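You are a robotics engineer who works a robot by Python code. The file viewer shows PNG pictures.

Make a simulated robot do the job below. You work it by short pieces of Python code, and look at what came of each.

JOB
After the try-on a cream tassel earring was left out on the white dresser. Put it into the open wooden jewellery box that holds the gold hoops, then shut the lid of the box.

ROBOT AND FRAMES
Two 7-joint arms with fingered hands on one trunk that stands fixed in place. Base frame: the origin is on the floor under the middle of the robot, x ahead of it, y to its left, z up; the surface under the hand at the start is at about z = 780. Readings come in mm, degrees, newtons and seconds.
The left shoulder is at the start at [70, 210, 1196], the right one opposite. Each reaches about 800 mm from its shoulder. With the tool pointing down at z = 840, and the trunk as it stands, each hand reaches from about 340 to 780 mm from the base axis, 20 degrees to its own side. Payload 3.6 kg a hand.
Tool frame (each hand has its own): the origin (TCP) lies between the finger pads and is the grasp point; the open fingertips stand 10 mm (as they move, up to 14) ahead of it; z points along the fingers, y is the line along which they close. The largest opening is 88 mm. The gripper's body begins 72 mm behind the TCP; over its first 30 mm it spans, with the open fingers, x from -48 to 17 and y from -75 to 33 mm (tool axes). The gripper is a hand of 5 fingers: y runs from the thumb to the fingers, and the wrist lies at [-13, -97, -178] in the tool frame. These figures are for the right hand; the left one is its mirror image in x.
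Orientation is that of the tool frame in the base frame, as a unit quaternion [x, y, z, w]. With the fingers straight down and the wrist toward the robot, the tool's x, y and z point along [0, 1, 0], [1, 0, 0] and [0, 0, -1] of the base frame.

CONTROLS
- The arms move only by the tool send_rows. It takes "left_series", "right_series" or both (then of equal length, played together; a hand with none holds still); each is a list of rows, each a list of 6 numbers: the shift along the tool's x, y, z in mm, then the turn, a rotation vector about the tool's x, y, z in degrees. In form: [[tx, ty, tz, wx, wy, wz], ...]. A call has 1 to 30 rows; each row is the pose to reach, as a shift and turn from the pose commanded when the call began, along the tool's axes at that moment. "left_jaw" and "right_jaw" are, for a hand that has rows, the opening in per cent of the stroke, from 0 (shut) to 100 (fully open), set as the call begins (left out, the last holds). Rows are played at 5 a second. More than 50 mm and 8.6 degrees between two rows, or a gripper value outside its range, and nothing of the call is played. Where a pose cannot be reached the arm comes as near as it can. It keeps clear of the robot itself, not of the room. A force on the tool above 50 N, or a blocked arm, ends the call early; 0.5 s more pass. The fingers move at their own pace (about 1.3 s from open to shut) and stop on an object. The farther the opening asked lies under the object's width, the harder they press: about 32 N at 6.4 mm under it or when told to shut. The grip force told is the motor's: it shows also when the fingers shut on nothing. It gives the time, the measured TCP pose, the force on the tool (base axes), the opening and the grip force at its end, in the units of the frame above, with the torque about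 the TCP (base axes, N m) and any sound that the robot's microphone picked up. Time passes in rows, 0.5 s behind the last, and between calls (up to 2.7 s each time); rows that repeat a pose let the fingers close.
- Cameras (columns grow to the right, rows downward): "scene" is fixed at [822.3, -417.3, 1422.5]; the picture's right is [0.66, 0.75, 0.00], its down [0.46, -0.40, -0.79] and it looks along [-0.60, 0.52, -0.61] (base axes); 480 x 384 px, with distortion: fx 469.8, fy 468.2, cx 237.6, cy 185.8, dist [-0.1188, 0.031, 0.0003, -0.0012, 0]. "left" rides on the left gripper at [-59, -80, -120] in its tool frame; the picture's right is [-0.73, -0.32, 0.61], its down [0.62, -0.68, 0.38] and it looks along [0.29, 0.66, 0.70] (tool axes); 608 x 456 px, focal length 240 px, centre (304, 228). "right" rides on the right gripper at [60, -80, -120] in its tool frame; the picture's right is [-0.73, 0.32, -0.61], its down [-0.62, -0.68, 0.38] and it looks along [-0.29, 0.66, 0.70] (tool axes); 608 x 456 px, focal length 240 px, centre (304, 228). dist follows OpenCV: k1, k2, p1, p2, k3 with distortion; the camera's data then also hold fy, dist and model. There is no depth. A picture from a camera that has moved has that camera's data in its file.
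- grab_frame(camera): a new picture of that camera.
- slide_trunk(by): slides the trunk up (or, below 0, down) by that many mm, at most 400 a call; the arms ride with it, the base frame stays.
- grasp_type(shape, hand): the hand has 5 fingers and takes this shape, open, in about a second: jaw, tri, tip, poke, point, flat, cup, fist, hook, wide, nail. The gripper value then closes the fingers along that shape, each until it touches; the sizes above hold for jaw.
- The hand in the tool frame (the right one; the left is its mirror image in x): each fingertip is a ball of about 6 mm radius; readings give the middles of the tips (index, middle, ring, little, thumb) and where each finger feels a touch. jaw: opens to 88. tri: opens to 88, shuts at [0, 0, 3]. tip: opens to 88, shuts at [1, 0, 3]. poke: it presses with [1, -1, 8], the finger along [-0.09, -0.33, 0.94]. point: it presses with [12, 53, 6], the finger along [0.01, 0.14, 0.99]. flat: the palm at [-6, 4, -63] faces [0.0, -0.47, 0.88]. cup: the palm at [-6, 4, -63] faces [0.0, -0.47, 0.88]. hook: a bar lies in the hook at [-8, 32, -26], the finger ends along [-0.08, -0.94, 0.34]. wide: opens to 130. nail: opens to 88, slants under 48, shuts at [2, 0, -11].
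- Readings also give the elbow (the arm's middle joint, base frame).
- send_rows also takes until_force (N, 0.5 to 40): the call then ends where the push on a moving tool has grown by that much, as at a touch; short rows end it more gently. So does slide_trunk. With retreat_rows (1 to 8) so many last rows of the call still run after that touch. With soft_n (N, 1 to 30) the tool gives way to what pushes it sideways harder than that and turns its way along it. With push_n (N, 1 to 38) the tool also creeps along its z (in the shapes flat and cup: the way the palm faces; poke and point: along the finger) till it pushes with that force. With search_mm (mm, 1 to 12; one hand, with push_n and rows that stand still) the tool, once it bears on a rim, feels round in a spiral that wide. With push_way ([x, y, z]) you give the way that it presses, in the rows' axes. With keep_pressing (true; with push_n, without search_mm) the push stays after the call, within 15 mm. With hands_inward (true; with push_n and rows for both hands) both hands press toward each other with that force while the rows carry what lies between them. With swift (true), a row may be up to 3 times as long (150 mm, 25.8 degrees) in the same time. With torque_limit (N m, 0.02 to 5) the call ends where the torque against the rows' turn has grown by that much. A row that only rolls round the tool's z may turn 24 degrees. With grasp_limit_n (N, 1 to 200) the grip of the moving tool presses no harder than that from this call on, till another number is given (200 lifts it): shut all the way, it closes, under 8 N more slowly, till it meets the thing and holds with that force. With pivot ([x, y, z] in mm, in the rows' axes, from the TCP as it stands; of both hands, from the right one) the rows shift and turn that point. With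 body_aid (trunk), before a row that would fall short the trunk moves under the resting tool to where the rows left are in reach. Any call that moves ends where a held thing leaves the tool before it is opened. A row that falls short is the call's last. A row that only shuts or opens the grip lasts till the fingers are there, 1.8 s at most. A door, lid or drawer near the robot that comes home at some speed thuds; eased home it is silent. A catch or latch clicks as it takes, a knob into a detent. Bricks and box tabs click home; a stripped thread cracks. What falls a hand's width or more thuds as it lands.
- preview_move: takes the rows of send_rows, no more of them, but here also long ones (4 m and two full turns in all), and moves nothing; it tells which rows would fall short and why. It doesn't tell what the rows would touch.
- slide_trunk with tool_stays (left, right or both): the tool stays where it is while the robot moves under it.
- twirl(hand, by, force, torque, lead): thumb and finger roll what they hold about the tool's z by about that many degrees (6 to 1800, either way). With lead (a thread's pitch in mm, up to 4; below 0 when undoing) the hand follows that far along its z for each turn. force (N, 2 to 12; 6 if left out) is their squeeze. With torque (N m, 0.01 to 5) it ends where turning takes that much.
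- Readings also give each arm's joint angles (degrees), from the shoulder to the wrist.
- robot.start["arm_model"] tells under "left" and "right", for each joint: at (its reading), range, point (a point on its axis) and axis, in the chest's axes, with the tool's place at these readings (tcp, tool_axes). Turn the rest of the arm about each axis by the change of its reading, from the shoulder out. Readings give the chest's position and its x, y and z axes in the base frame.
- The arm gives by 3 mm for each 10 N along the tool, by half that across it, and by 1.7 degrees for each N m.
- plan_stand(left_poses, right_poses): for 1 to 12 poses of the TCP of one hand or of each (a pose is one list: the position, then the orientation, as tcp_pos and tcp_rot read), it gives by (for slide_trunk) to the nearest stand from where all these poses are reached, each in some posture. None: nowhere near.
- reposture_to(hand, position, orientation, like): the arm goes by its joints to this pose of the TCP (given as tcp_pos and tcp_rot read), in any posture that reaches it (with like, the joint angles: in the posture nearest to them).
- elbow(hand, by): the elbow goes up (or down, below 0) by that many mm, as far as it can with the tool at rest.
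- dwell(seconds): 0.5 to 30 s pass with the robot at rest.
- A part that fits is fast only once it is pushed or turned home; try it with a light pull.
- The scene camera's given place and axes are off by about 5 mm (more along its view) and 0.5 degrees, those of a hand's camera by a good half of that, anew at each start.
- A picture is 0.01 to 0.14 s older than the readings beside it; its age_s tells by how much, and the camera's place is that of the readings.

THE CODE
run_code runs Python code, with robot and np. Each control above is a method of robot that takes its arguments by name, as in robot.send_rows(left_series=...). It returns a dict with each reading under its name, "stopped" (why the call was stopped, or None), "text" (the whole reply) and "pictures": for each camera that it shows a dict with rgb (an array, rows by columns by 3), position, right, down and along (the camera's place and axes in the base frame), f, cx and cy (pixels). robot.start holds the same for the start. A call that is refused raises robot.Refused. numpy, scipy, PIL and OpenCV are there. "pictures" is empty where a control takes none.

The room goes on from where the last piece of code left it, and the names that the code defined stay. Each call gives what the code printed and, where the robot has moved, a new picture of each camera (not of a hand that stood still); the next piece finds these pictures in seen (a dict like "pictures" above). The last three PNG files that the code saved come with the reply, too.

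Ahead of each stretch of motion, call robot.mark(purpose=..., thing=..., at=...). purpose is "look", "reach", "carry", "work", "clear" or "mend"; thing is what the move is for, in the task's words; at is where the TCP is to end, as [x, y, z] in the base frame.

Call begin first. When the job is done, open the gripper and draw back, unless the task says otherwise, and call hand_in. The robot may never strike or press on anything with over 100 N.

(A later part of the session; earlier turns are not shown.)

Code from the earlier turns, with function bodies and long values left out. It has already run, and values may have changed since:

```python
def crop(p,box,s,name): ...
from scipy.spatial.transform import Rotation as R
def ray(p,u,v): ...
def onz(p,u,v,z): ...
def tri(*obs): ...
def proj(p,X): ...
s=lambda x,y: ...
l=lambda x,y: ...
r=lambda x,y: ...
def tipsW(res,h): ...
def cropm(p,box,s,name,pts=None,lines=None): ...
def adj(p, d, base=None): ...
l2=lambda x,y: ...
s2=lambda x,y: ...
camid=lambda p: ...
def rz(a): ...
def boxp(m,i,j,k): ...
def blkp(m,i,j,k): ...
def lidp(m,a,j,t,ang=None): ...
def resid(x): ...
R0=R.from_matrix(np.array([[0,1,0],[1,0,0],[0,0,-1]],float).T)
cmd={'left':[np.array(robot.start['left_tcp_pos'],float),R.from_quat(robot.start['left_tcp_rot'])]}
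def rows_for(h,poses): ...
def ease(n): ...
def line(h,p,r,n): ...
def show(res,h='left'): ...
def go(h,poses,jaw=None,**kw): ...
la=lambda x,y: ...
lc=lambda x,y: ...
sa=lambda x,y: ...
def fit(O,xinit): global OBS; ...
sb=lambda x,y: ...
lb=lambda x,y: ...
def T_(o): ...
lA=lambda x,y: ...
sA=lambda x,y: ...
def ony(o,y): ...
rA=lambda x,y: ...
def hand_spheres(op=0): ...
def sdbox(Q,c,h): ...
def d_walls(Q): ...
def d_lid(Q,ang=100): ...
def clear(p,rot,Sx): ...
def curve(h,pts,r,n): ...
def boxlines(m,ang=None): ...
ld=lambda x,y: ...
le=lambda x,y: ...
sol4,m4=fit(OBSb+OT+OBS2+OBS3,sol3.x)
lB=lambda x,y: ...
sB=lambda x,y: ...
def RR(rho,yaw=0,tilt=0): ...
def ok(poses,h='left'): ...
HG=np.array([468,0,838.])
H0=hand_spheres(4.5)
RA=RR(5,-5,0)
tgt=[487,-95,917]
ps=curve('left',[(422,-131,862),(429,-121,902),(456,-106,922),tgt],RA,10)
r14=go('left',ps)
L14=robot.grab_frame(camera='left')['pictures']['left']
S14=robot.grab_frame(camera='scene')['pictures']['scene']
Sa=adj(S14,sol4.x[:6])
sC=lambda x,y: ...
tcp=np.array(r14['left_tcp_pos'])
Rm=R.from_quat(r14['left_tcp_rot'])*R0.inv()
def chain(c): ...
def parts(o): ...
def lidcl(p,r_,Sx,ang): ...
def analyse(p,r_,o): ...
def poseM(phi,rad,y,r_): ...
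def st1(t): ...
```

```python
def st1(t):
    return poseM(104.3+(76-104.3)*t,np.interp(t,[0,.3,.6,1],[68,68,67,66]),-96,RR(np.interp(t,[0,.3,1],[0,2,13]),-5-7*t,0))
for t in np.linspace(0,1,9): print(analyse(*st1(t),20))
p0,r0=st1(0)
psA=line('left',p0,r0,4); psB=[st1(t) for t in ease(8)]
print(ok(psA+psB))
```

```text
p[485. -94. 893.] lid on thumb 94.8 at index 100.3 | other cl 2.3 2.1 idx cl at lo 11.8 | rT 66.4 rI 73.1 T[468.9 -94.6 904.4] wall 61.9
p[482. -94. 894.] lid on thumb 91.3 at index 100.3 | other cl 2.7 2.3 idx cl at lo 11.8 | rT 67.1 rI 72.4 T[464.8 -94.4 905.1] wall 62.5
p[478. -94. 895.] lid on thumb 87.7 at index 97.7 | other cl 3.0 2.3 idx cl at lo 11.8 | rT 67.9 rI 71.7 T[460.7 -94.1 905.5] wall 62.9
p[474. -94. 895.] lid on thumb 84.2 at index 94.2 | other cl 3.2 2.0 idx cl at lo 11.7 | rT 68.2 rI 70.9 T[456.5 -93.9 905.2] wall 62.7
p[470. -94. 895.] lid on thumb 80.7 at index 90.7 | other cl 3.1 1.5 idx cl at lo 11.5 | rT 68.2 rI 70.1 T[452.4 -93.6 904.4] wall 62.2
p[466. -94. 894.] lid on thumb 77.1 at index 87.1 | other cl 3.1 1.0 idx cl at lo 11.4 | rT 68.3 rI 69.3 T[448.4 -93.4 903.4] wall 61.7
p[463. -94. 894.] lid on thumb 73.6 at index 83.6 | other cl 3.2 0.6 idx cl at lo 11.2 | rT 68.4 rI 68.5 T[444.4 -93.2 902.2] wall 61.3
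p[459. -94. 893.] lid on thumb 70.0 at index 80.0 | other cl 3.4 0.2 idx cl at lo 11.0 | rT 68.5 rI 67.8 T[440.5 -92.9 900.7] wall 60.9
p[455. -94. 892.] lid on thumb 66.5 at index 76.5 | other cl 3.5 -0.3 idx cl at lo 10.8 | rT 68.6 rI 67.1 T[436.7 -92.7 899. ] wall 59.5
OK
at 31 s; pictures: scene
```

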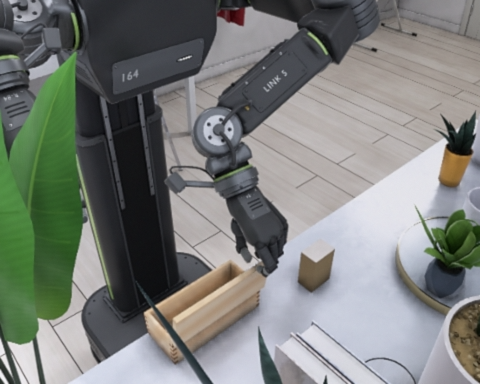

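```python
robot.mark(purpose='reach',thing='lid of the jewellery box',at=p0.tolist())
r15=go('left',psA,jaw=23,until_force=3); show(r15)
if not r15['stopped'] and not any(r15.get('left_touch') or []):
    robot.mark(purpose='work',thing='lid of the jewellery box',at=psB[-1][0].tolist())
    r15=go('left',psB,until_force=4); show(r15)
L15=robot.grab_frame(camera='left')['pictures']['left'];S15=robot.grab_frame(camera='scene')['pictures']['scene']
cropm(adj(L15,sol4.x[6:12]),(220,60,608,420),3,'a.png',tipsW(r15,'left'),boxlines(m4,67))
cropm(adj(S15,sol4.x[:6]),(130,190,300,375),6,'b.png',tipsW(r15,'left'),boxlines(m4,67))
```

```text
stopped None
  time_s 32.2
  left_tcp_pos [486.4, -94.8, 893.0]
  left_tcp_rot [0.736, 0.677, -0.001, -0.001]
  left_ft_force [-0.1, 0.8, 0.2]
  left_torque [-0.04, -0.02, -0.01]
  left_opening 20.5
  left_finger_force 0.0
  left_shape nail
  left_fingertips [[-1.4, 15.9, -10.1], [5.9, -2.4, -39.7], [20.9, -5.2, -47.0], [30.8, -6.4, -51.8], [-1.7, -17.5, -10.4]]
  left_joint angles [94.1, 0.5, -117.4, 95.9, 50.9, -67.7, 106.9]
  left_elbow [377.6, 189.1, 1204.8]
  left joints allow a turn about the tool's z of [60.0, -50.0]
  chest position [2.1, -2.7, 1196.6]
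stopped None
  time_s 34.5
  left_tcp_pos [455.4, -95.5, 893.4]
  left_tcp_rot [0.771, 0.626, 0.091, 0.073]
  left_ft_force [0.1, 1.0, 3.7]
  left_torque [0.04, -0.03, -0.01]
  left_opening 21.2
  left_finger_force 0.1
  left_shape nail
  left_fingertips [[-2.0, 15.7, -11.4], [5.9, -2.4, -39.7], [20.9, -5.2, -47.0], [30.8, -6.4, -51.8], [-1.7, -17.5, -10.4]]
  left_touch [[-2.2, 12.7, -10.7], [8.3, 7.2, -20.3], None, None, None]
  left_joint angles [94.4, -1.4, -122.9, 107.4, 32.7, -76.3, 118.1]
  left_elbow [374.7, 177.5, 1204.3]
  left joints allow a turn about the tool's z of [170.0, -40.0]
  chest position [1.8, -2.9, 1197.4]
at 34 s; pictures: scene, left, a.png, b.png
```

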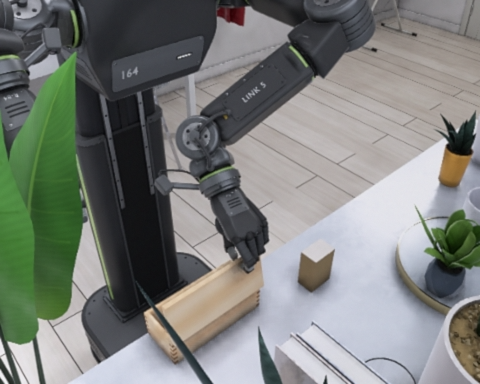

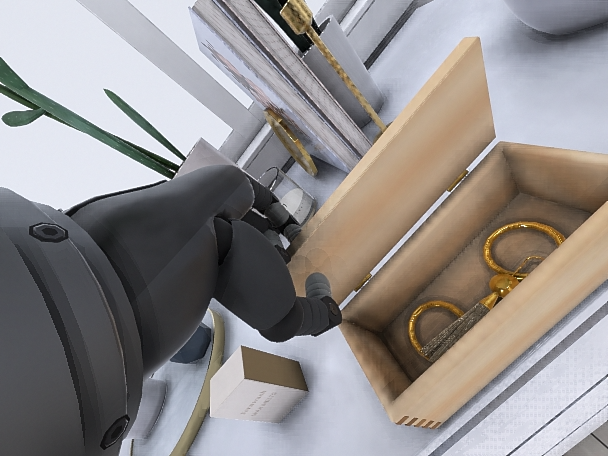

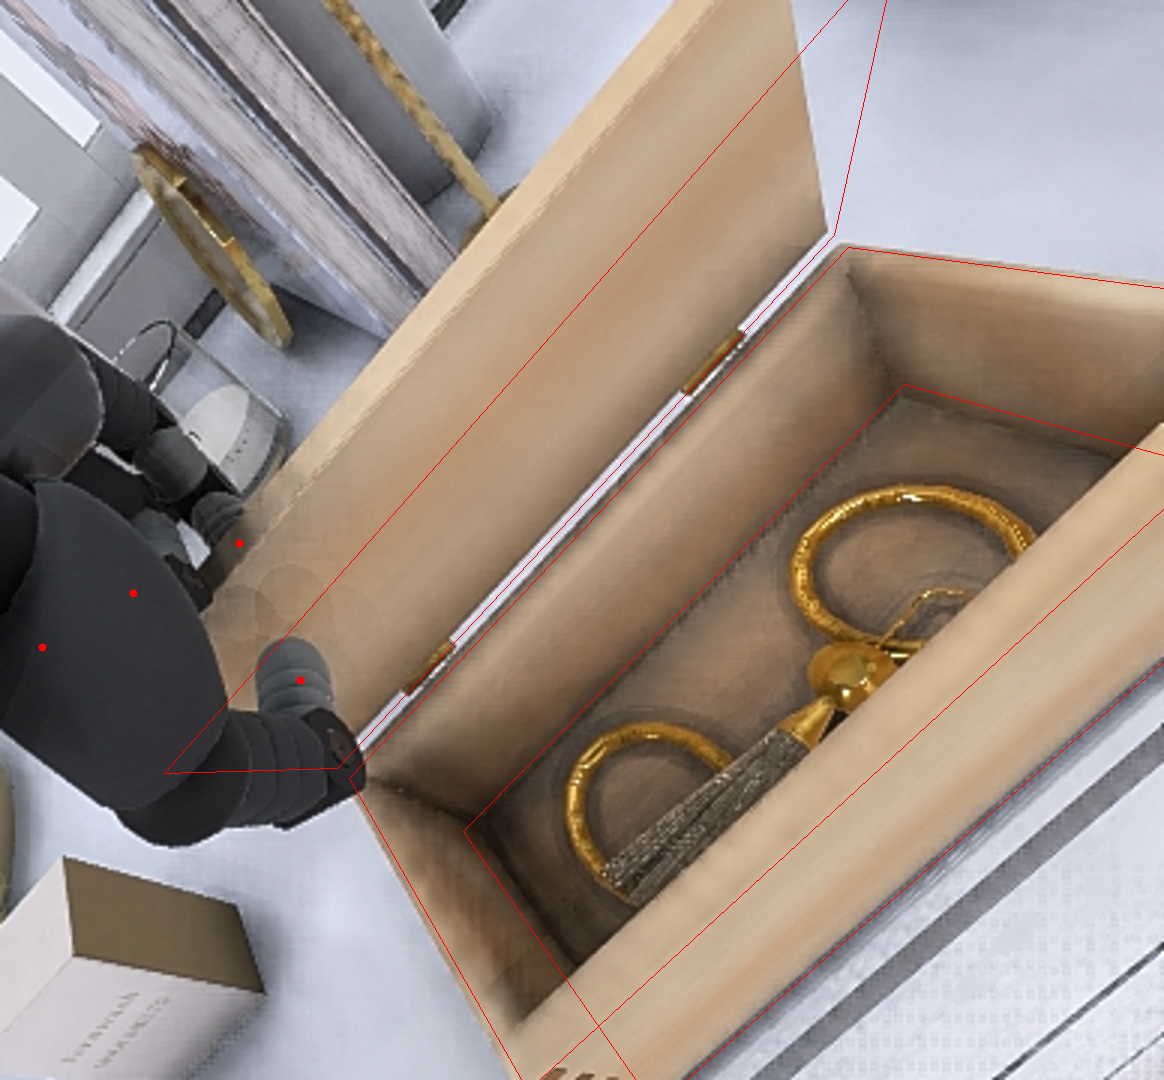

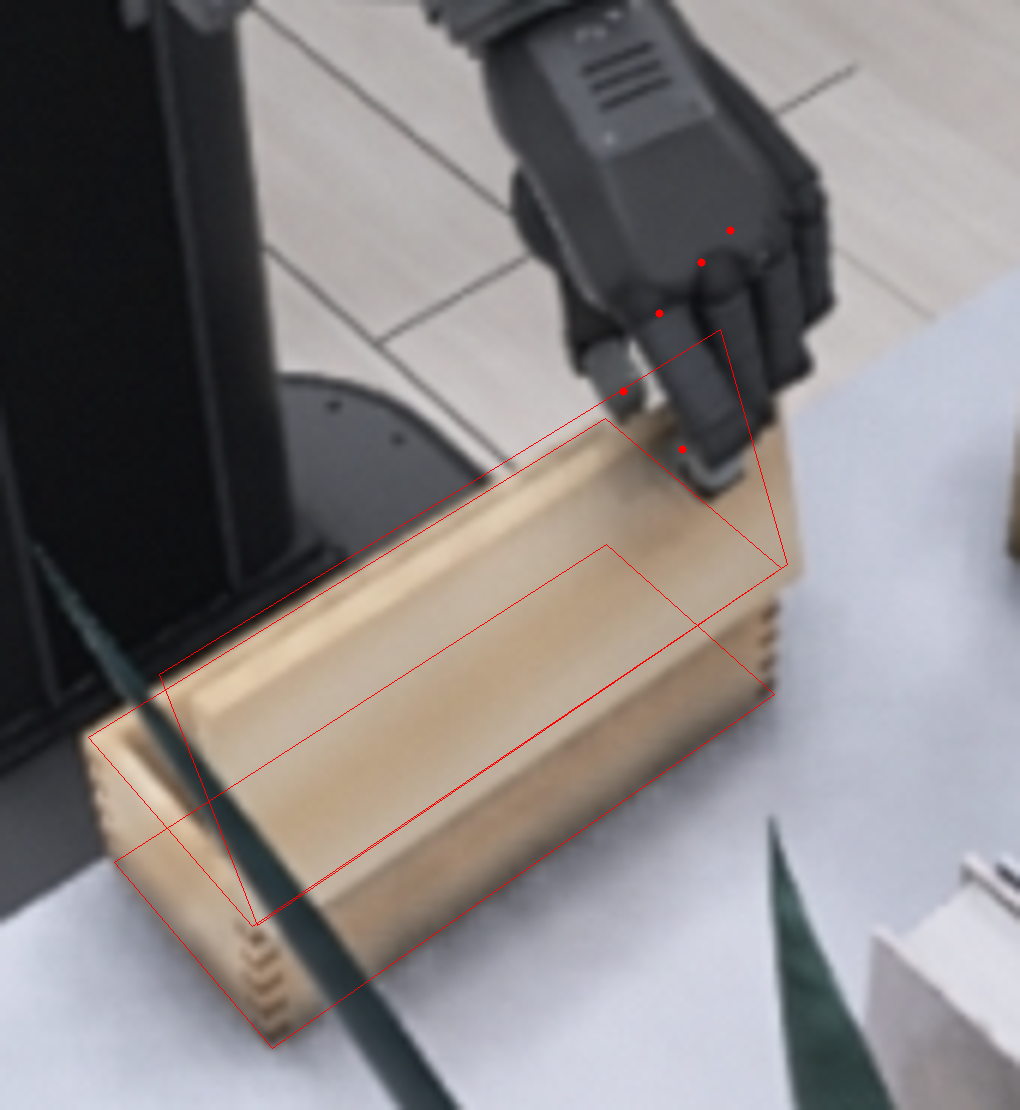

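```python
Rw=R.from_quat(r15['left_tcp_rot']); tp=np.array(r15['left_tcp_pos'])
for t in r15['left_touch'][:2]:
    X=Rw.apply(t)+tp; v=X-HG; print(np.round(X,1),np.hypot(v[0],v[2]),np.degrees(np.arctan2(v[2],-v[0])))
print(cmd['left'][0], analyse(tp,Rw,21))
def st2(t):
    return poseM(76+(58-76)*t,np.interp(t,[0,.2,1],[66,68,67.5]),-96,RR(13+15*t,-12-8*t,0))
for t in np.linspace(0,1,7): print(analyse(*st2(t),21))
print(ok([st2(t) for t in ease(6)]))
```

```text
[ 464.6 -100.3  906.6] 68.66340788336285 87.13884930791252
[459.2 -88.9 915.2] 77.68358535572492 83.50123610066326
[455.36682611 -94.14766064 891.6224418 ] p[455. -96. 893.] lid on thumb 66.8 at index 77.3 | other cl 4.5 1.6 idx cl at lo 11.7 | rT 70.2 rI 69.0 T[436.2 -94.  900.6] wall 60.7
p[455. -94. 892.] lid on thumb 66.0 at index 77.0 | other cl 4.1 -0.2 idx cl at lo 11.9 | rT 68.7 rI 67.2 T[436.2 -92.6 898.9] wall 59.3
p[452. -94. 892.] lid on thumb 63.5 at index 74.0 | other cl 4.8 1.4 idx cl at lo 11.5 | rT 70.4 rI 68.6 T[432.7 -92.2 898.9] wall 57.6
p[449. -94. 892.] lid on thumb 60.5 at index 71.0 | other cl 5.1 1.5 idx cl at lo 11.4 | rT 70.8 rI 68.7 T[429.5 -91.8 897.4] wall 54.7
p[446. -94. 891.] lid on thumb 57.5 at index 67.5 | other cl 5.3 1.3 idx cl at lo 11.3 | rT 70.8 rI 68.5 T[426.5 -91.5 895.4] wall 51.4
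p[444. -94. 889.] lid on thumb 55.0 at index 64.5 | other cl 4.9 1.1 idx cl at lo 10.5 | rT 70.8 rI 68.2 T[423.7 -91.1 893.2] wall 48.2
p[441. -94. 888.] lid on thumb 52.0 at index 61.5 | other cl 5.0 0.9 idx cl at lo 10.4 | rT 70.8 rI 68.0 T[420.9 -90.7 890.9] wall 44.9
p[438. -94. 886.] lid on thumb 49.0 at index 58.5 | other cl 5.2 0.7 idx cl at lo 10.2 | rT 70.8 rI 67.7 T[418.3 -90.4 888.4] wall 41.6
OK
at 34 s; pictures: scene
```

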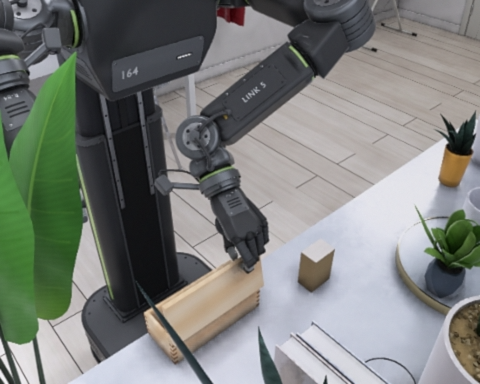

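```python
def st2(t):
    return poseM(76+(60-76)*t,np.interp(t,[0,.12,1],[68,69.3,69]),-96,RR(13+14*t,-12-8*t,0))
ps=[st2(t) for t in ease(6)]
robot.mark(purpose='work',thing='lid of the jewellery box',at=ps[-1][0].tolist())
r16=go('left',ps,until_force=4); show(r16)
L16=robot.grab_frame(camera='left')['pictures']['left'];S16=robot.grab_frame(camera='scene')['pictures']['scene']
print(analyse(np.array(r16['left_tcp_pos']),R.from_quat(r16['left_tcp_rot']),21))
cropm(adj(L16,sol4.x[6:12]),(220,20,608,420),3,'a.png',tipsW(r16,'left'),boxlines(m4,60))
cropm(adj(S16,sol4.x[:6]),(130,190,300,375),6,'b.png',tipsW(r16,'left'),boxlines(m4,60))
```

```text
stopped None
  time_s 36.3
  left_tcp_pos [440.1, -94.1, 888.6]
  left_tcp_rot [0.796, 0.558, 0.191, 0.133]
  left_ft_force [0.1, 0.3, 0.9]
  left_torque [0.02, -0.04, -0.01]
  left_opening 21.5
  left_finger_force 0.0
  left_shape nail
  left_fingertips [[-1.7, 17.6, -11.3], [5.9, -2.4, -39.7], [20.9, -5.2, -47.0], [30.8, -6.4, -51.8], [-1.7, -17.5, -10.4]]
  left_touch [None, [7.7, 5.9, -18.8], None, None, None]
  left_joint angles [103.0, -15.4, -138.5, 111.9, 25.3, -80.9, 135.3]
  left_elbow [357.1, 109.7, 1244.0]
  left joints allow a turn about the tool's z of [170.0, 0.0]
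  chest position [1.9, -3.3, 1197.3]
p[440. -94. 889.] lid on thumb 51.5 at index 61.0 | other cl 5.7 2.2 idx cl at lo 10.5 | rT 71.6 rI 69.2 T[420.1 -90.2 891.2] wall 44.8
at 36 s; pictures: scene, left, a.png, b.png
```

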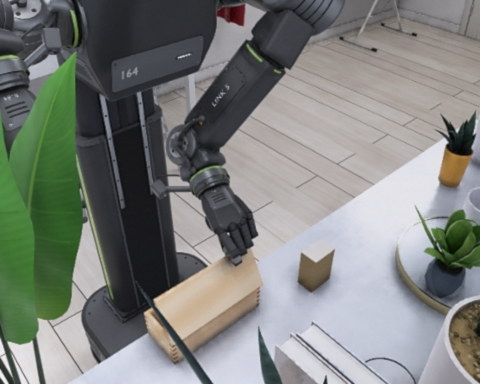

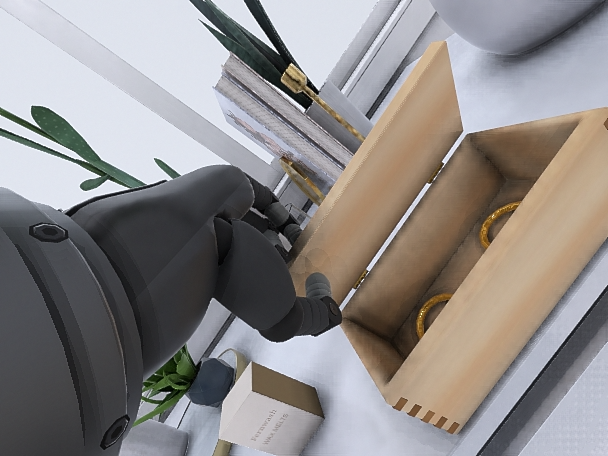

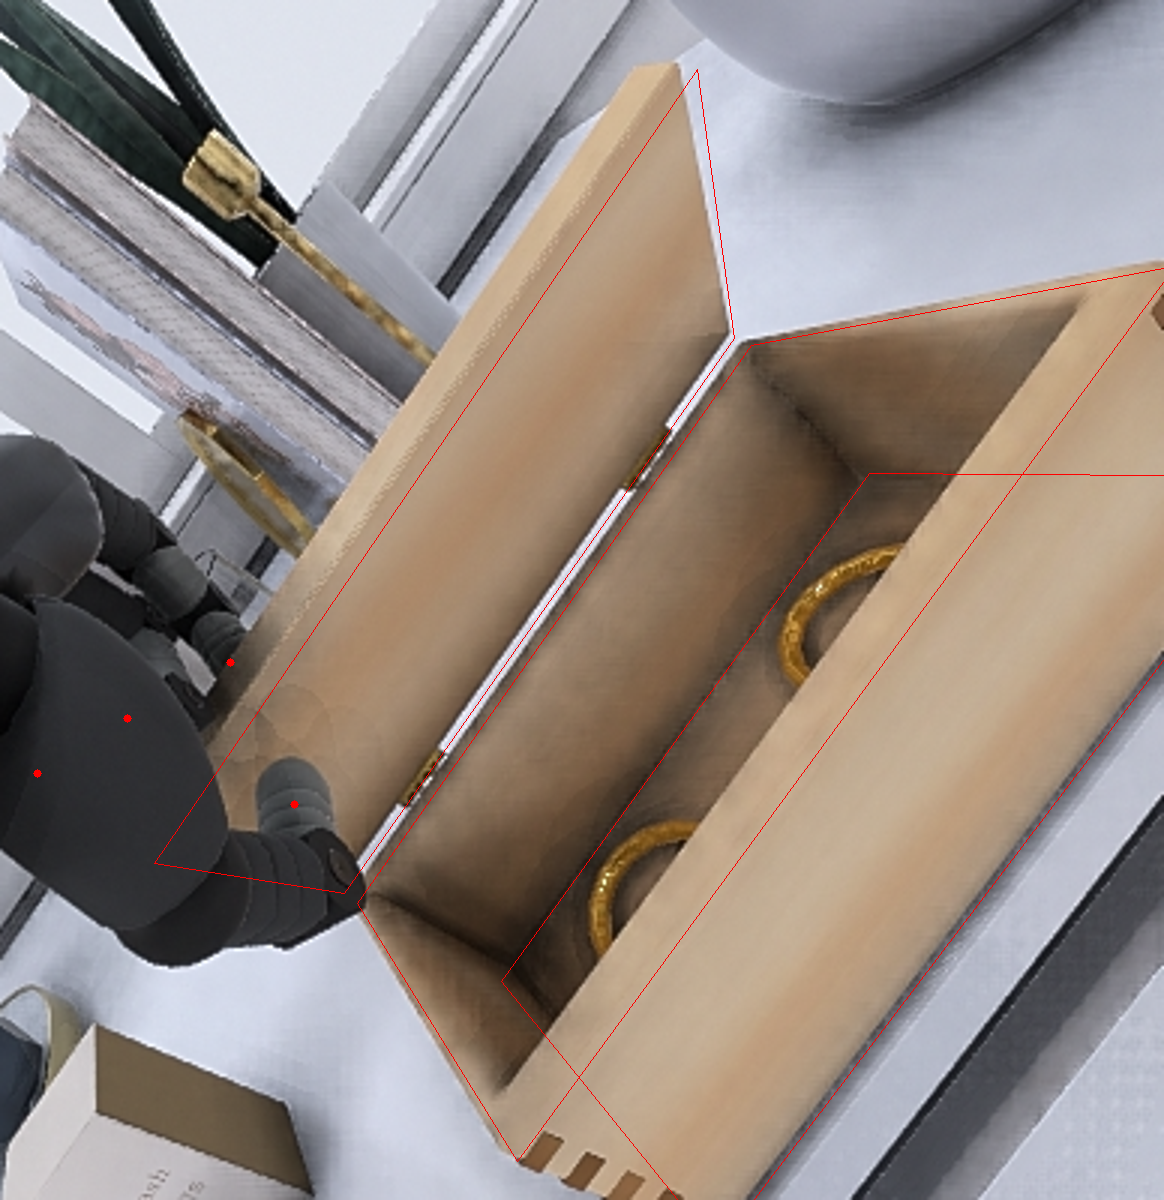

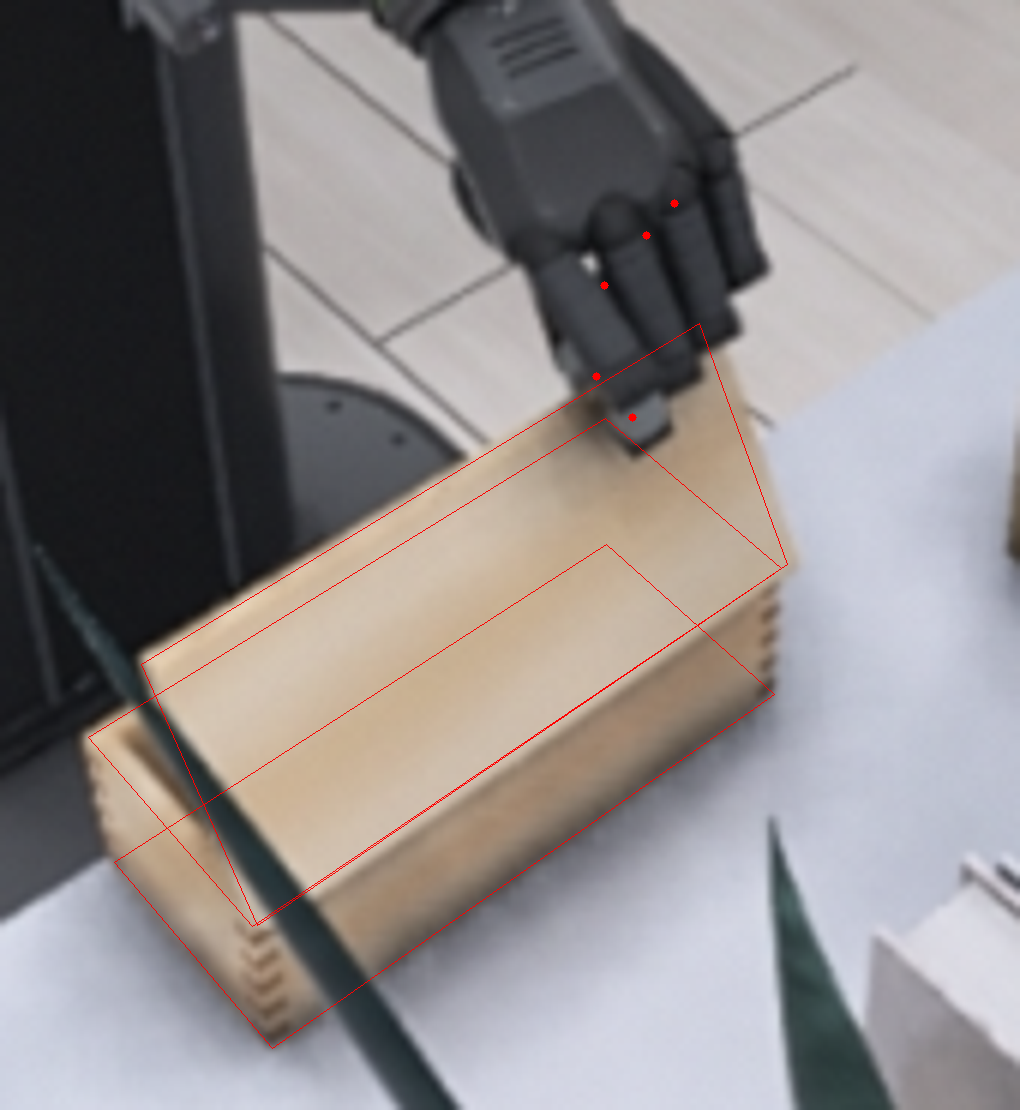

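```python
X=R.from_quat(r16['left_tcp_rot']).apply(r16['left_touch'][1])+r16['left_tcp_pos']; v=X-HG; print(X,np.hypot(v[0],v[2]),np.degrees(np.arctan2(v[2],-v[0])))
pe=poseM(58,71.2,-96,RR(28,-24,0)); print(analyse(*pe,21))
ps=line('left',*pe,3); print(ok(ps))
```

```text
[438.87002352 -88.90304479 909.06994906] 76.80815834693276 67.7123774021134
p[437. -94. 889.] lid on thumb 50.0 at index 58.0 | other cl 7.1 4.4 idx cl at lo 9.2 | rT 74.3 rI 71.2 T[416.8 -89.3 891.8] wall 45.1
OK
at 36 s; pictures: scene
```

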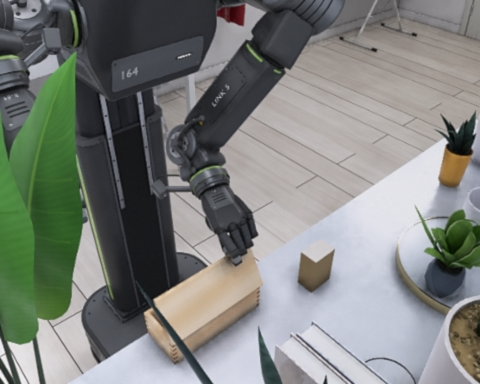

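```python
robot.mark(purpose='work',thing='lid of the jewellery box',at=pe[0].tolist())
r17=go('left',ps); show(r17)
L17=robot.grab_frame(camera='left')['pictures']['left'];S17=robot.grab_frame(camera='scene')['pictures']['scene']
print(analyse(np.array(r17['left_tcp_pos']),R.from_quat(r17['left_tcp_rot']),21))
cropm(adj(L17,sol4.x[6:12]),(220,20,608,420),3,'a.png',tipsW(r17,'left'),boxlines(m4,58))
cropm(adj(S17,sol4.x[:6]),(130,190,300,375),6,'b.png',tipsW(r17,'left'),boxlines(m4,58))
```

```text
stopped None
  time_s 37.2
  left_tcp_pos [436.5, -95.2, 889.0]
  left_tcp_rot [0.813, 0.53, 0.204, 0.131]
  left_ft_force [-0.3, 0.3, 0.3]
  left_torque [-0.02, -0.02, 0.02]
  left_opening 21.5
  left_finger_force 0.1
  left_shape nail
  left_fingertips [[-1.7, 17.6, -11.3], [9.0, -2.4, -40.3], [20.9, -5.2, -47.0], [30.8, -6.4, -51.8], [-1.7, -17.5, -10.4]]
  left_joint angles [103.2, -14.5, -138.3, 113.4, 22.8, -81.1, 132.2]
  left_elbow [358.2, 113.6, 1242.9]
  left joints allow a turn about the tool's z of [170.0, 0.0]
  chest position [3.1, -2.2, 1194.7]
p[436. -95. 889.] lid on thumb 49.3 at index 57.8 | other cl 7.3 4.1 idx cl at lo 9.7 | rT 74.0 rI 70.9 T[416.7 -90.2 891.4] wall 44.8
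at 37 s; pictures: scene, left, a.png, b.png
```

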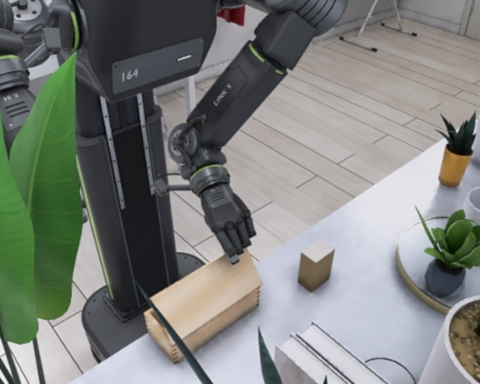

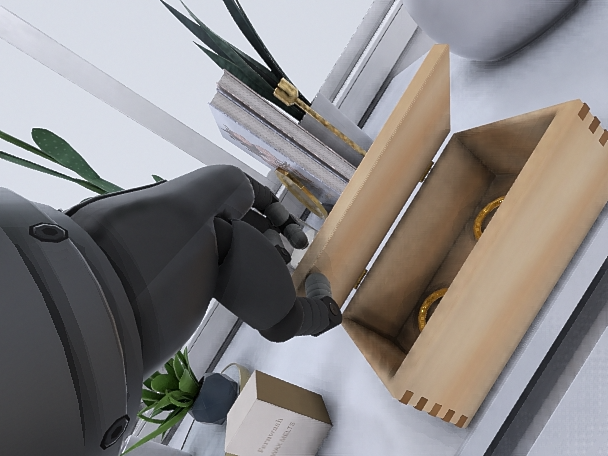

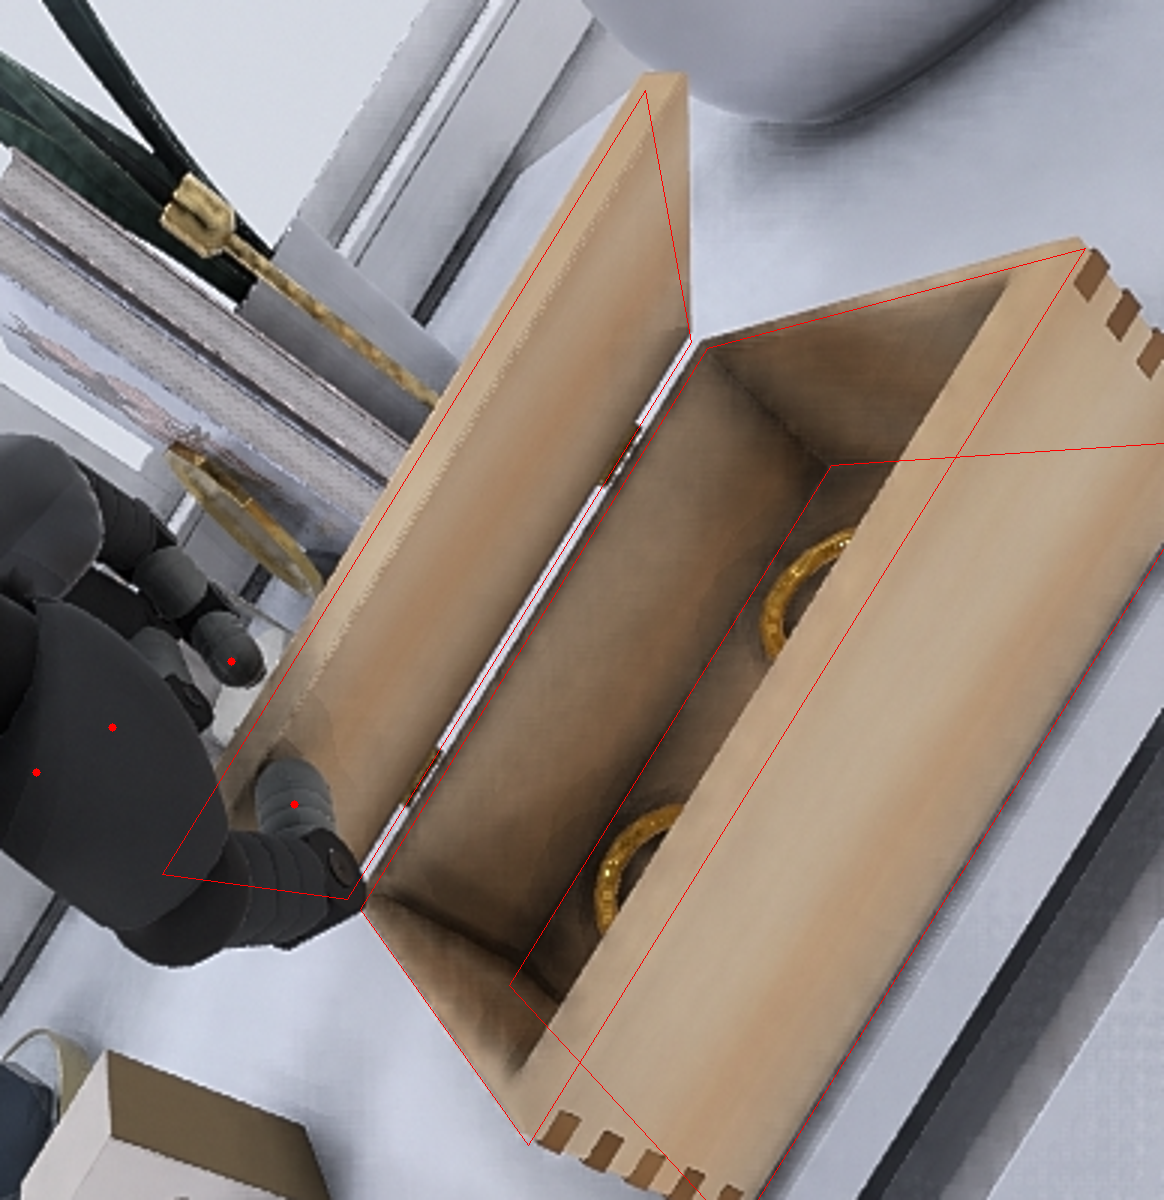

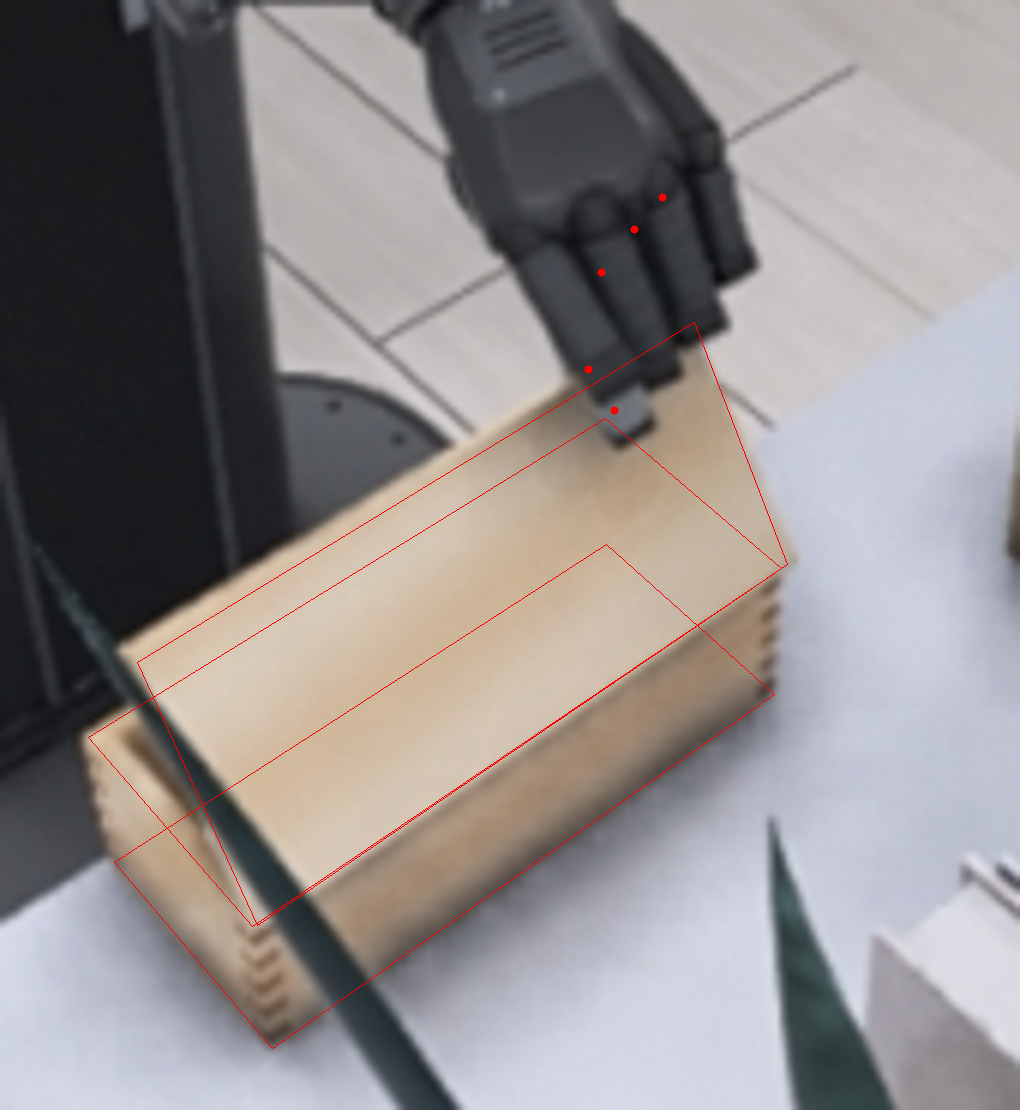

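```python
def d_lid(Q,ang=100):
    an=np.radians(ang);u=np.array([-np.cos(an),0,np.sin(an)]); n=np.array([np.sin(an),0,np.cos(an)])
    q=np.c_[(Q-HG)@u,Q[:,1]+151,(Q-HG)@n]
    return sdbox(q,np.array([2+37.3,0,0+4]),np.array([37.3,87.7,4]))
def poseT(T,r_,o):
    th=parts(o)[0]; return np.array(T,float)-(r_*R0.inv()).apply(th[0,:3]),r_
def an2(p,r_,o):
    th,ix,ot=parts(o); lo=60
    while lo>0 and lidcl(p,r_,th,lo)>0: lo-=.5
    Rw=r_*R0.inv(); Q=Rw.apply(th[:,:3])+p; T=Q[0]
    return f"p{np.round(p)} T{np.round(T,1)} rT {np.linalg.norm((T-HG)[[0,2]]):.1f} lid {lo} idx {lidcl(p,r_,ix,lo):.1f} oth {lidcl(p,r_,ot,lo):.1f} wall {(d_walls(Q+[.7,0,-2])-th[:,3]).min():.1f}"
def Tarc(a,rad,y=-89): return HG+[-rad*np.cos(np.radians(a)),y,rad*np.sin(np.radians(a))]
RB=RR(27,-31,8); RC=RR(26,-34,15)
def rmix(a,b,t): return a*R.from_rotvec((a.inv()*b).as_rotvec()*t)
p0,r0=cmd['left']; T0_=(r0*R0.inv()).apply(parts(21)[0][0,:3])+p0; a0=np.degrees(np.arctan2(T0_[2]-838,468-T0_[0]))
psa=[poseT(Tarc(a0+(27-a0)*t,np.interp(t,[0,.5,1],[74,69,66])),rmix(r0,RB,t),21) for t in ease(5)]
for p in psa: print(an2(*p,21))
print('open',an2(*psa[-1],37))
Tb=(RB*R0.inv()).apply(parts(37)[0][0,:3])+psa[-1][0]
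psb=[poseT(Tb+(np.array([397,-87,849.])-Tb)*t,rmix(RB,RC,t),37) for t in ease(4)]
for p in psb: print(an2(*p,37))
psc=[poseT(T,RC,37) for T in [(393,-87,846.5),(389.5,-87,845),(386.5,-87,842.8),(384.5,-87,840),(383,-87,837.5),(379,-87,836.5)]]
for p in psc: print(an2(*p,37))
print(ok(psa+psb+psc))
```

```text
p[436. -94. 887.] T[415.9 -89.  889.2] rT 73.0 lid 49.0 idx 9.2 oth 5.4 wall 42.0
p[433. -95. 880.] T[413.7 -89.  883. ] rT 70.5 lid 44.5 idx 7.8 oth 4.6 wall 36.1
p[430. -96. 873.] T[411.4 -89.  875.8] rT 68.1 lid 38.5 idx 6.2 oth 5.5 wall 29.1
p[428. -97. 867.] T[409.7 -89.  870.1] rT 66.6 lid 34.0 idx 4.3 oth 5.4 wall 23.7
p[428. -97. 864.] T[409.2 -89.  868. ] rT 66.0 lid 32.0 idx 3.8 oth 5.7 wall 21.6
open p[428. -97. 864.] T[403.1 -84.9 864.9] rT 70.3 lid 27.0 idx 13.7 oth 11.3 wall 19.2
p[427. -98. 862.] T[402.2 -85.2 862.5] rT 70.2 lid 25.0 idx 12.5 oth 11.0 wall 17.1
p[ 424. -100.  856.] T[400.  -85.9 856.9] rT 70.5 lid 20.0 idx 9.7 oth 10.0 wall 12.5
p[ 421. -101.  850.] T[397.9 -86.7 851.3] rT 71.4 lid 15.5 idx 6.4 oth 8.3 wall 7.7
p[ 420. -102.  847.] T[397. -87. 849.] rT 71.8 lid 13.5 idx 5.1 oth 7.6 wall 5.5
p[ 416. -102.  845.] T[393.  -87.  846.5] rT 75.5 lid 11.0 idx 3.6 oth 6.8 wall 3.1
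p[ 413. -102.  843.] T[389.5 -87.  845. ] rT 78.8 lid 9.0 idx 3.0 oth 6.8 wall 1.9
p[ 410. -102.  841.] T[386.5 -87.  842.8] rT 81.6 lid 5.5 idx 3.2 oth 8.0 wall 1.4
p[ 408. -102.  838.] T[384.5 -87.  840. ] rT 83.5 lid 0.0 idx 4.8 oth 11.1 wall 1.4
p[ 406. -102.  836.] T[383.  -87.  837.5] rT 85.0 lid 0.0 idx 2.3 oth 8.6 wall 2.4
p[ 402. -102.  835.] T[379.  -87.  836.5] rT 89.0 lid 0.0 idx 1.3 oth 7.6 wall 6.4
OK
at 37 s; pictures: scene
```

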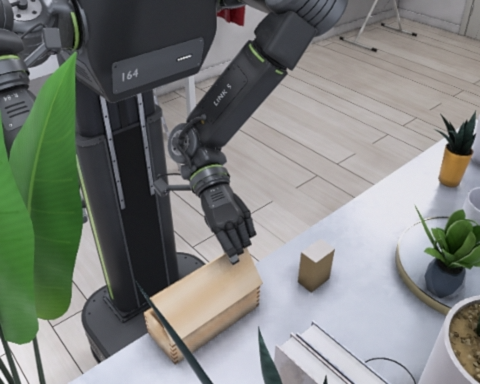

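```python
robot.mark(purpose='work',thing='lid of the jewellery box',at=psb[-1][0].tolist())
r18=go('left',psa); print(r18['stopped'],r18['left_ft_force'],r18.get('left_touch'),r18['left_tcp_pos'])
if not r18['stopped'] and np.linalg.norm(r18['left_ft_force'])<3:
    r18=go('left',psb,jaw=42)
print(r18['text'])
L18=robot.grab_frame(camera='left')['pictures']['left'];S18=robot.grab_frame(camera='scene')['pictures']['scene']
print(tipsW(r18,'left')[[0,4]])
cropm(adj(L18,sol4.x[6:12]),(220,20,608,420),3,'a.png',tipsW(r18,'left'),boxlines(m4,13))
cropm(adj(S18,sol4.x[:6]),(130,190,300,375),6,'b.png',tipsW(r18,'left'),boxlines(m4,13))
```

```text
None [-0.2, 0.4, -0.3] None [427.9, -98.1, 864.4]
time_s: 39.9
left_tcp_pos: [420.1, -102.1, 846.0]
left_tcp_rot: [0.879, 0.44, 0.084, 0.164]
left_ft_force: [-0.3, 0.0, -0.1]
left_torque: [-0.02, -0.01, -0.02]
left_opening: 37.6
left_finger_force: 0.1
left_shape: nail
left_fingertips: [[-1.2, 24.7, -10.9], [9.0, -2.4, -40.3], [20.9, -5.2, -47.0], [30.8, -6.4, -51.8], [-1.5, -26.7, -10.8]]
left_joint angles: [89.6, 3.2, -134.0, 112.8, -0.1, -64.0, 121.9]
left_elbow: [376.7, 205.3, 1171.9]
right_tcp_pos: [401.7, -314.3, 1114.1]
right_tcp_rot: [0.707, 0.707, 0.0, -0.001]
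right_ft_force: [0.1, 0.4, -0.1]
right_torque: [0.01, 0.0, 0.01]
right_opening: 87.5
right_finger_force: 0.0
right_shape: jaw
right_fingertips: [[5.5, 49.2, 1.9], [-9.4, 50.0, 3.2], [-23.9, 49.6, -0.1], [-35.5, 48.3, -15.6], [-0.3, -50.2, 0.7]]
right_joint angles: [54.4, 89.2, -31.1, 136.1, 79.5, -81.1, 47.3]
right_elbow: [101.0, -515.4, 1203.4]
left joints allow a turn about the tool's z of: [320.0, -60.0]
trunk travel left (down, up): [-732.0, 208.0]
chest position: [3.0, -1.1, 1194.5]
chest axes: [[1.0, 0.0, -0.0023], [0.0, 1.0, 0.0014], [0.0023, -0.0014, 1.0]]
[[ 434.621237   -114.53427848  865.10137154]
 [ 396.13544446  -86.05860369  846.39202314]]
at 40 s; pictures: scene, left, a.png, b.png
```

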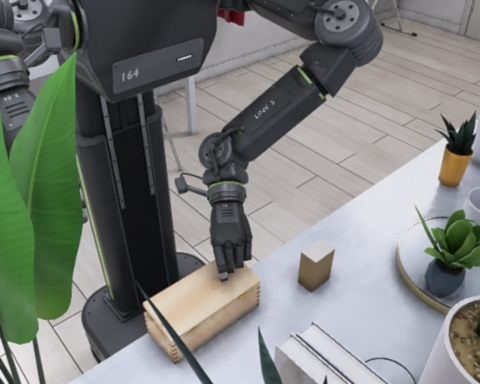

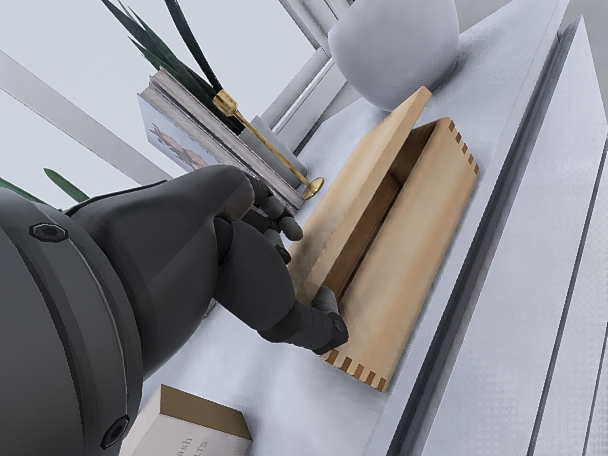

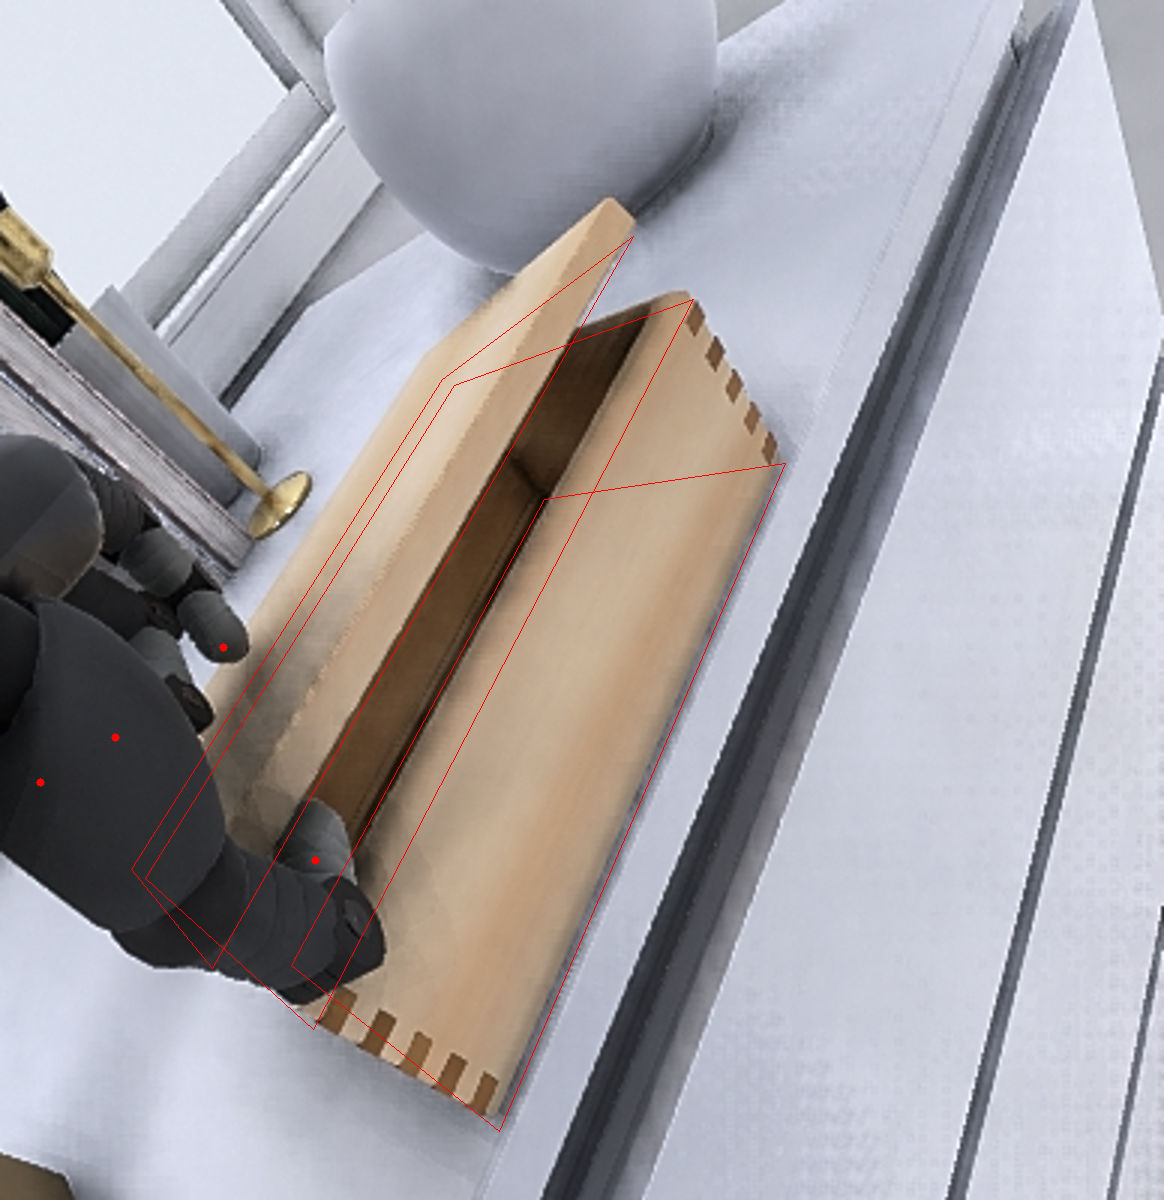

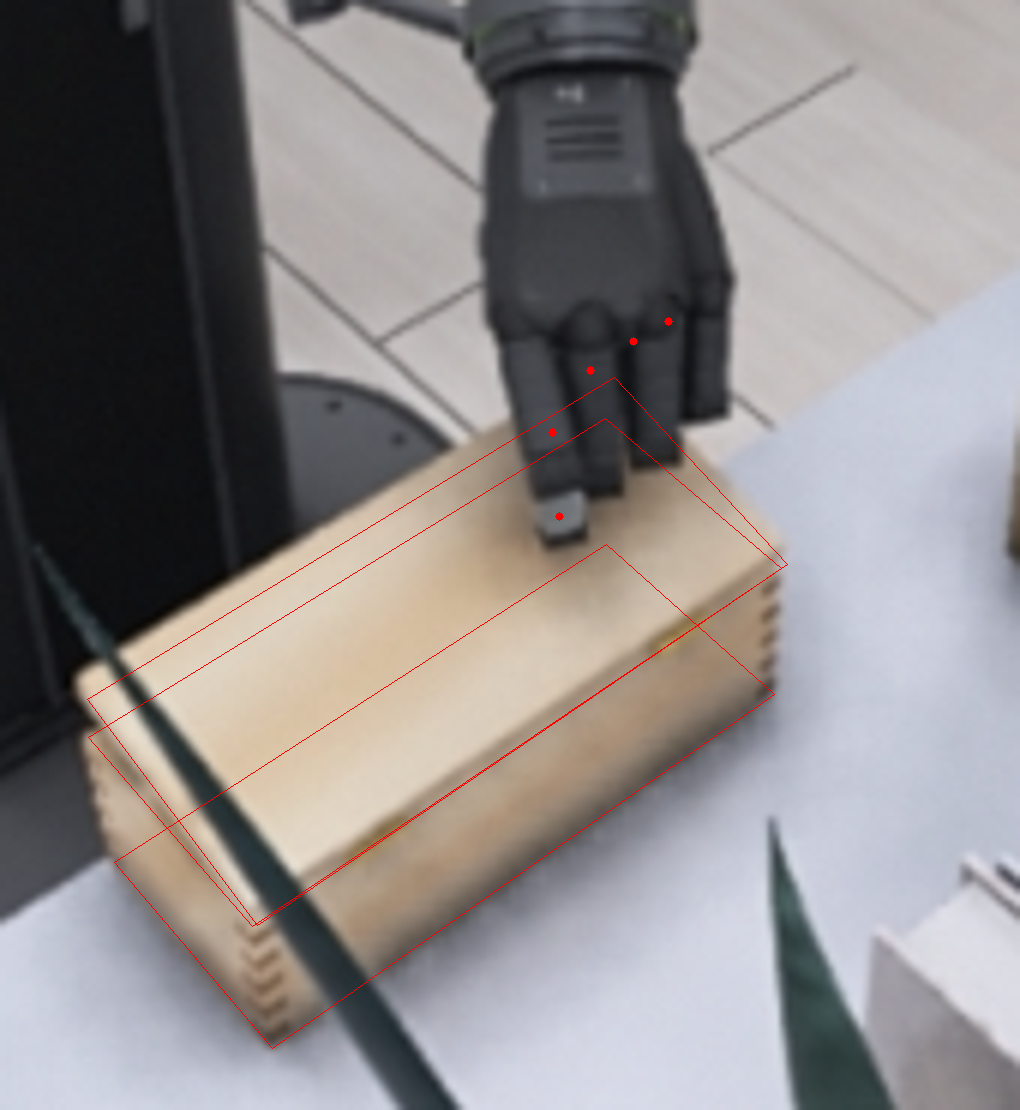

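```python
psc=[poseT(T,RC,37) for T in [(395,-87,847.5),(392.5,-87,846),(389.7,-87,844.6),(387.2,-87,842.7),(385.3,-87,840.3),(383.8,-87,838.2),(381.5,-87,837.5),(378,-87,837.5)]]
robot.mark(purpose='work',thing='lid of the jewellery box',at=psc[-1][0].tolist())
r19=go('left',psc,until_force=3); print(r19['text'])
L19=robot.grab_frame(camera='left')['pictures']['left'];S19=robot.grab_frame(camera='scene')['pictures']['scene']
cropm(adj(L19,sol4.x[6:12]),(220,60,520,420),3,'a.png',tipsW(r19,'left'))
cropm(adj(S19,sol4.x[:6]),(130,190,300,375),6,'b.png',tipsW(r19,'left'))
```

```text
time_s: 41.5
left_tcp_pos: [410.5, -102.2, 842.7]
left_tcp_rot: [0.878, 0.442, 0.084, 0.164]
left_ft_force: [0.2, -0.4, 1.3]
left_torque: [0.05, 0.05, -0.03]
left_opening: 38.0
left_finger_force: 0.1
left_shape: nail
left_fingertips: [[-1.2, 24.7, -10.9], [9.0, -2.4, -40.3], [20.9, -5.2, -47.0], [30.8, -6.4, -51.8], [-1.5, -24.9, -12.0]]
left_touch: [-, -, -, -, [2.5, -27.1, -7.2]]
left_joint angles: [83.6, 6.7, -129.8, 112.8, -2.2, -65.3, 115.3]
left_elbow: [372.5, 227.5, 1145.6]
right_tcp_pos: [402.8, -315.5, 1113.8]
right_tcp_rot: [0.707, 0.707, 0.0, -0.001]
right_ft_force: [-0.6, 0.3, 0.2]
right_torque: [-0.03, 0.02, -0.04]
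right_opening: 87.5
right_finger_force: 0.1
right_shape: jaw
right_fingertips: [[5.5, 49.2, 1.9], [-9.4, 50.0, 3.2], [-23.9, 49.6, -0.1], [-35.5, 48.3, -15.6], [-0.3, -50.2, 0.7]]
right_joint angles: [53.9, 89.7, -31.6, 136.4, 79.0, -80.1, 47.5]
right_elbow: [99.2, -515.5, 1211.1]
left joints allow a turn about the tool's z of: [340.0, -20.0]
trunk travel left (down, up): [-732.0, 208.0]
chest position: [2.1, -2.1, 1198.1]
chest axes: [[1.0, 0.0, -0.002], [0.0, 1.0, 0.0016], [0.002, -0.0016, 1.0]]
stopped in row 6 (left hand): the force on the tool changed by as much as was asked; the commanded pose now lies on the row's line, as far along as the tool got
at 42 s; pictures: scene, left, a.png, b.png
```

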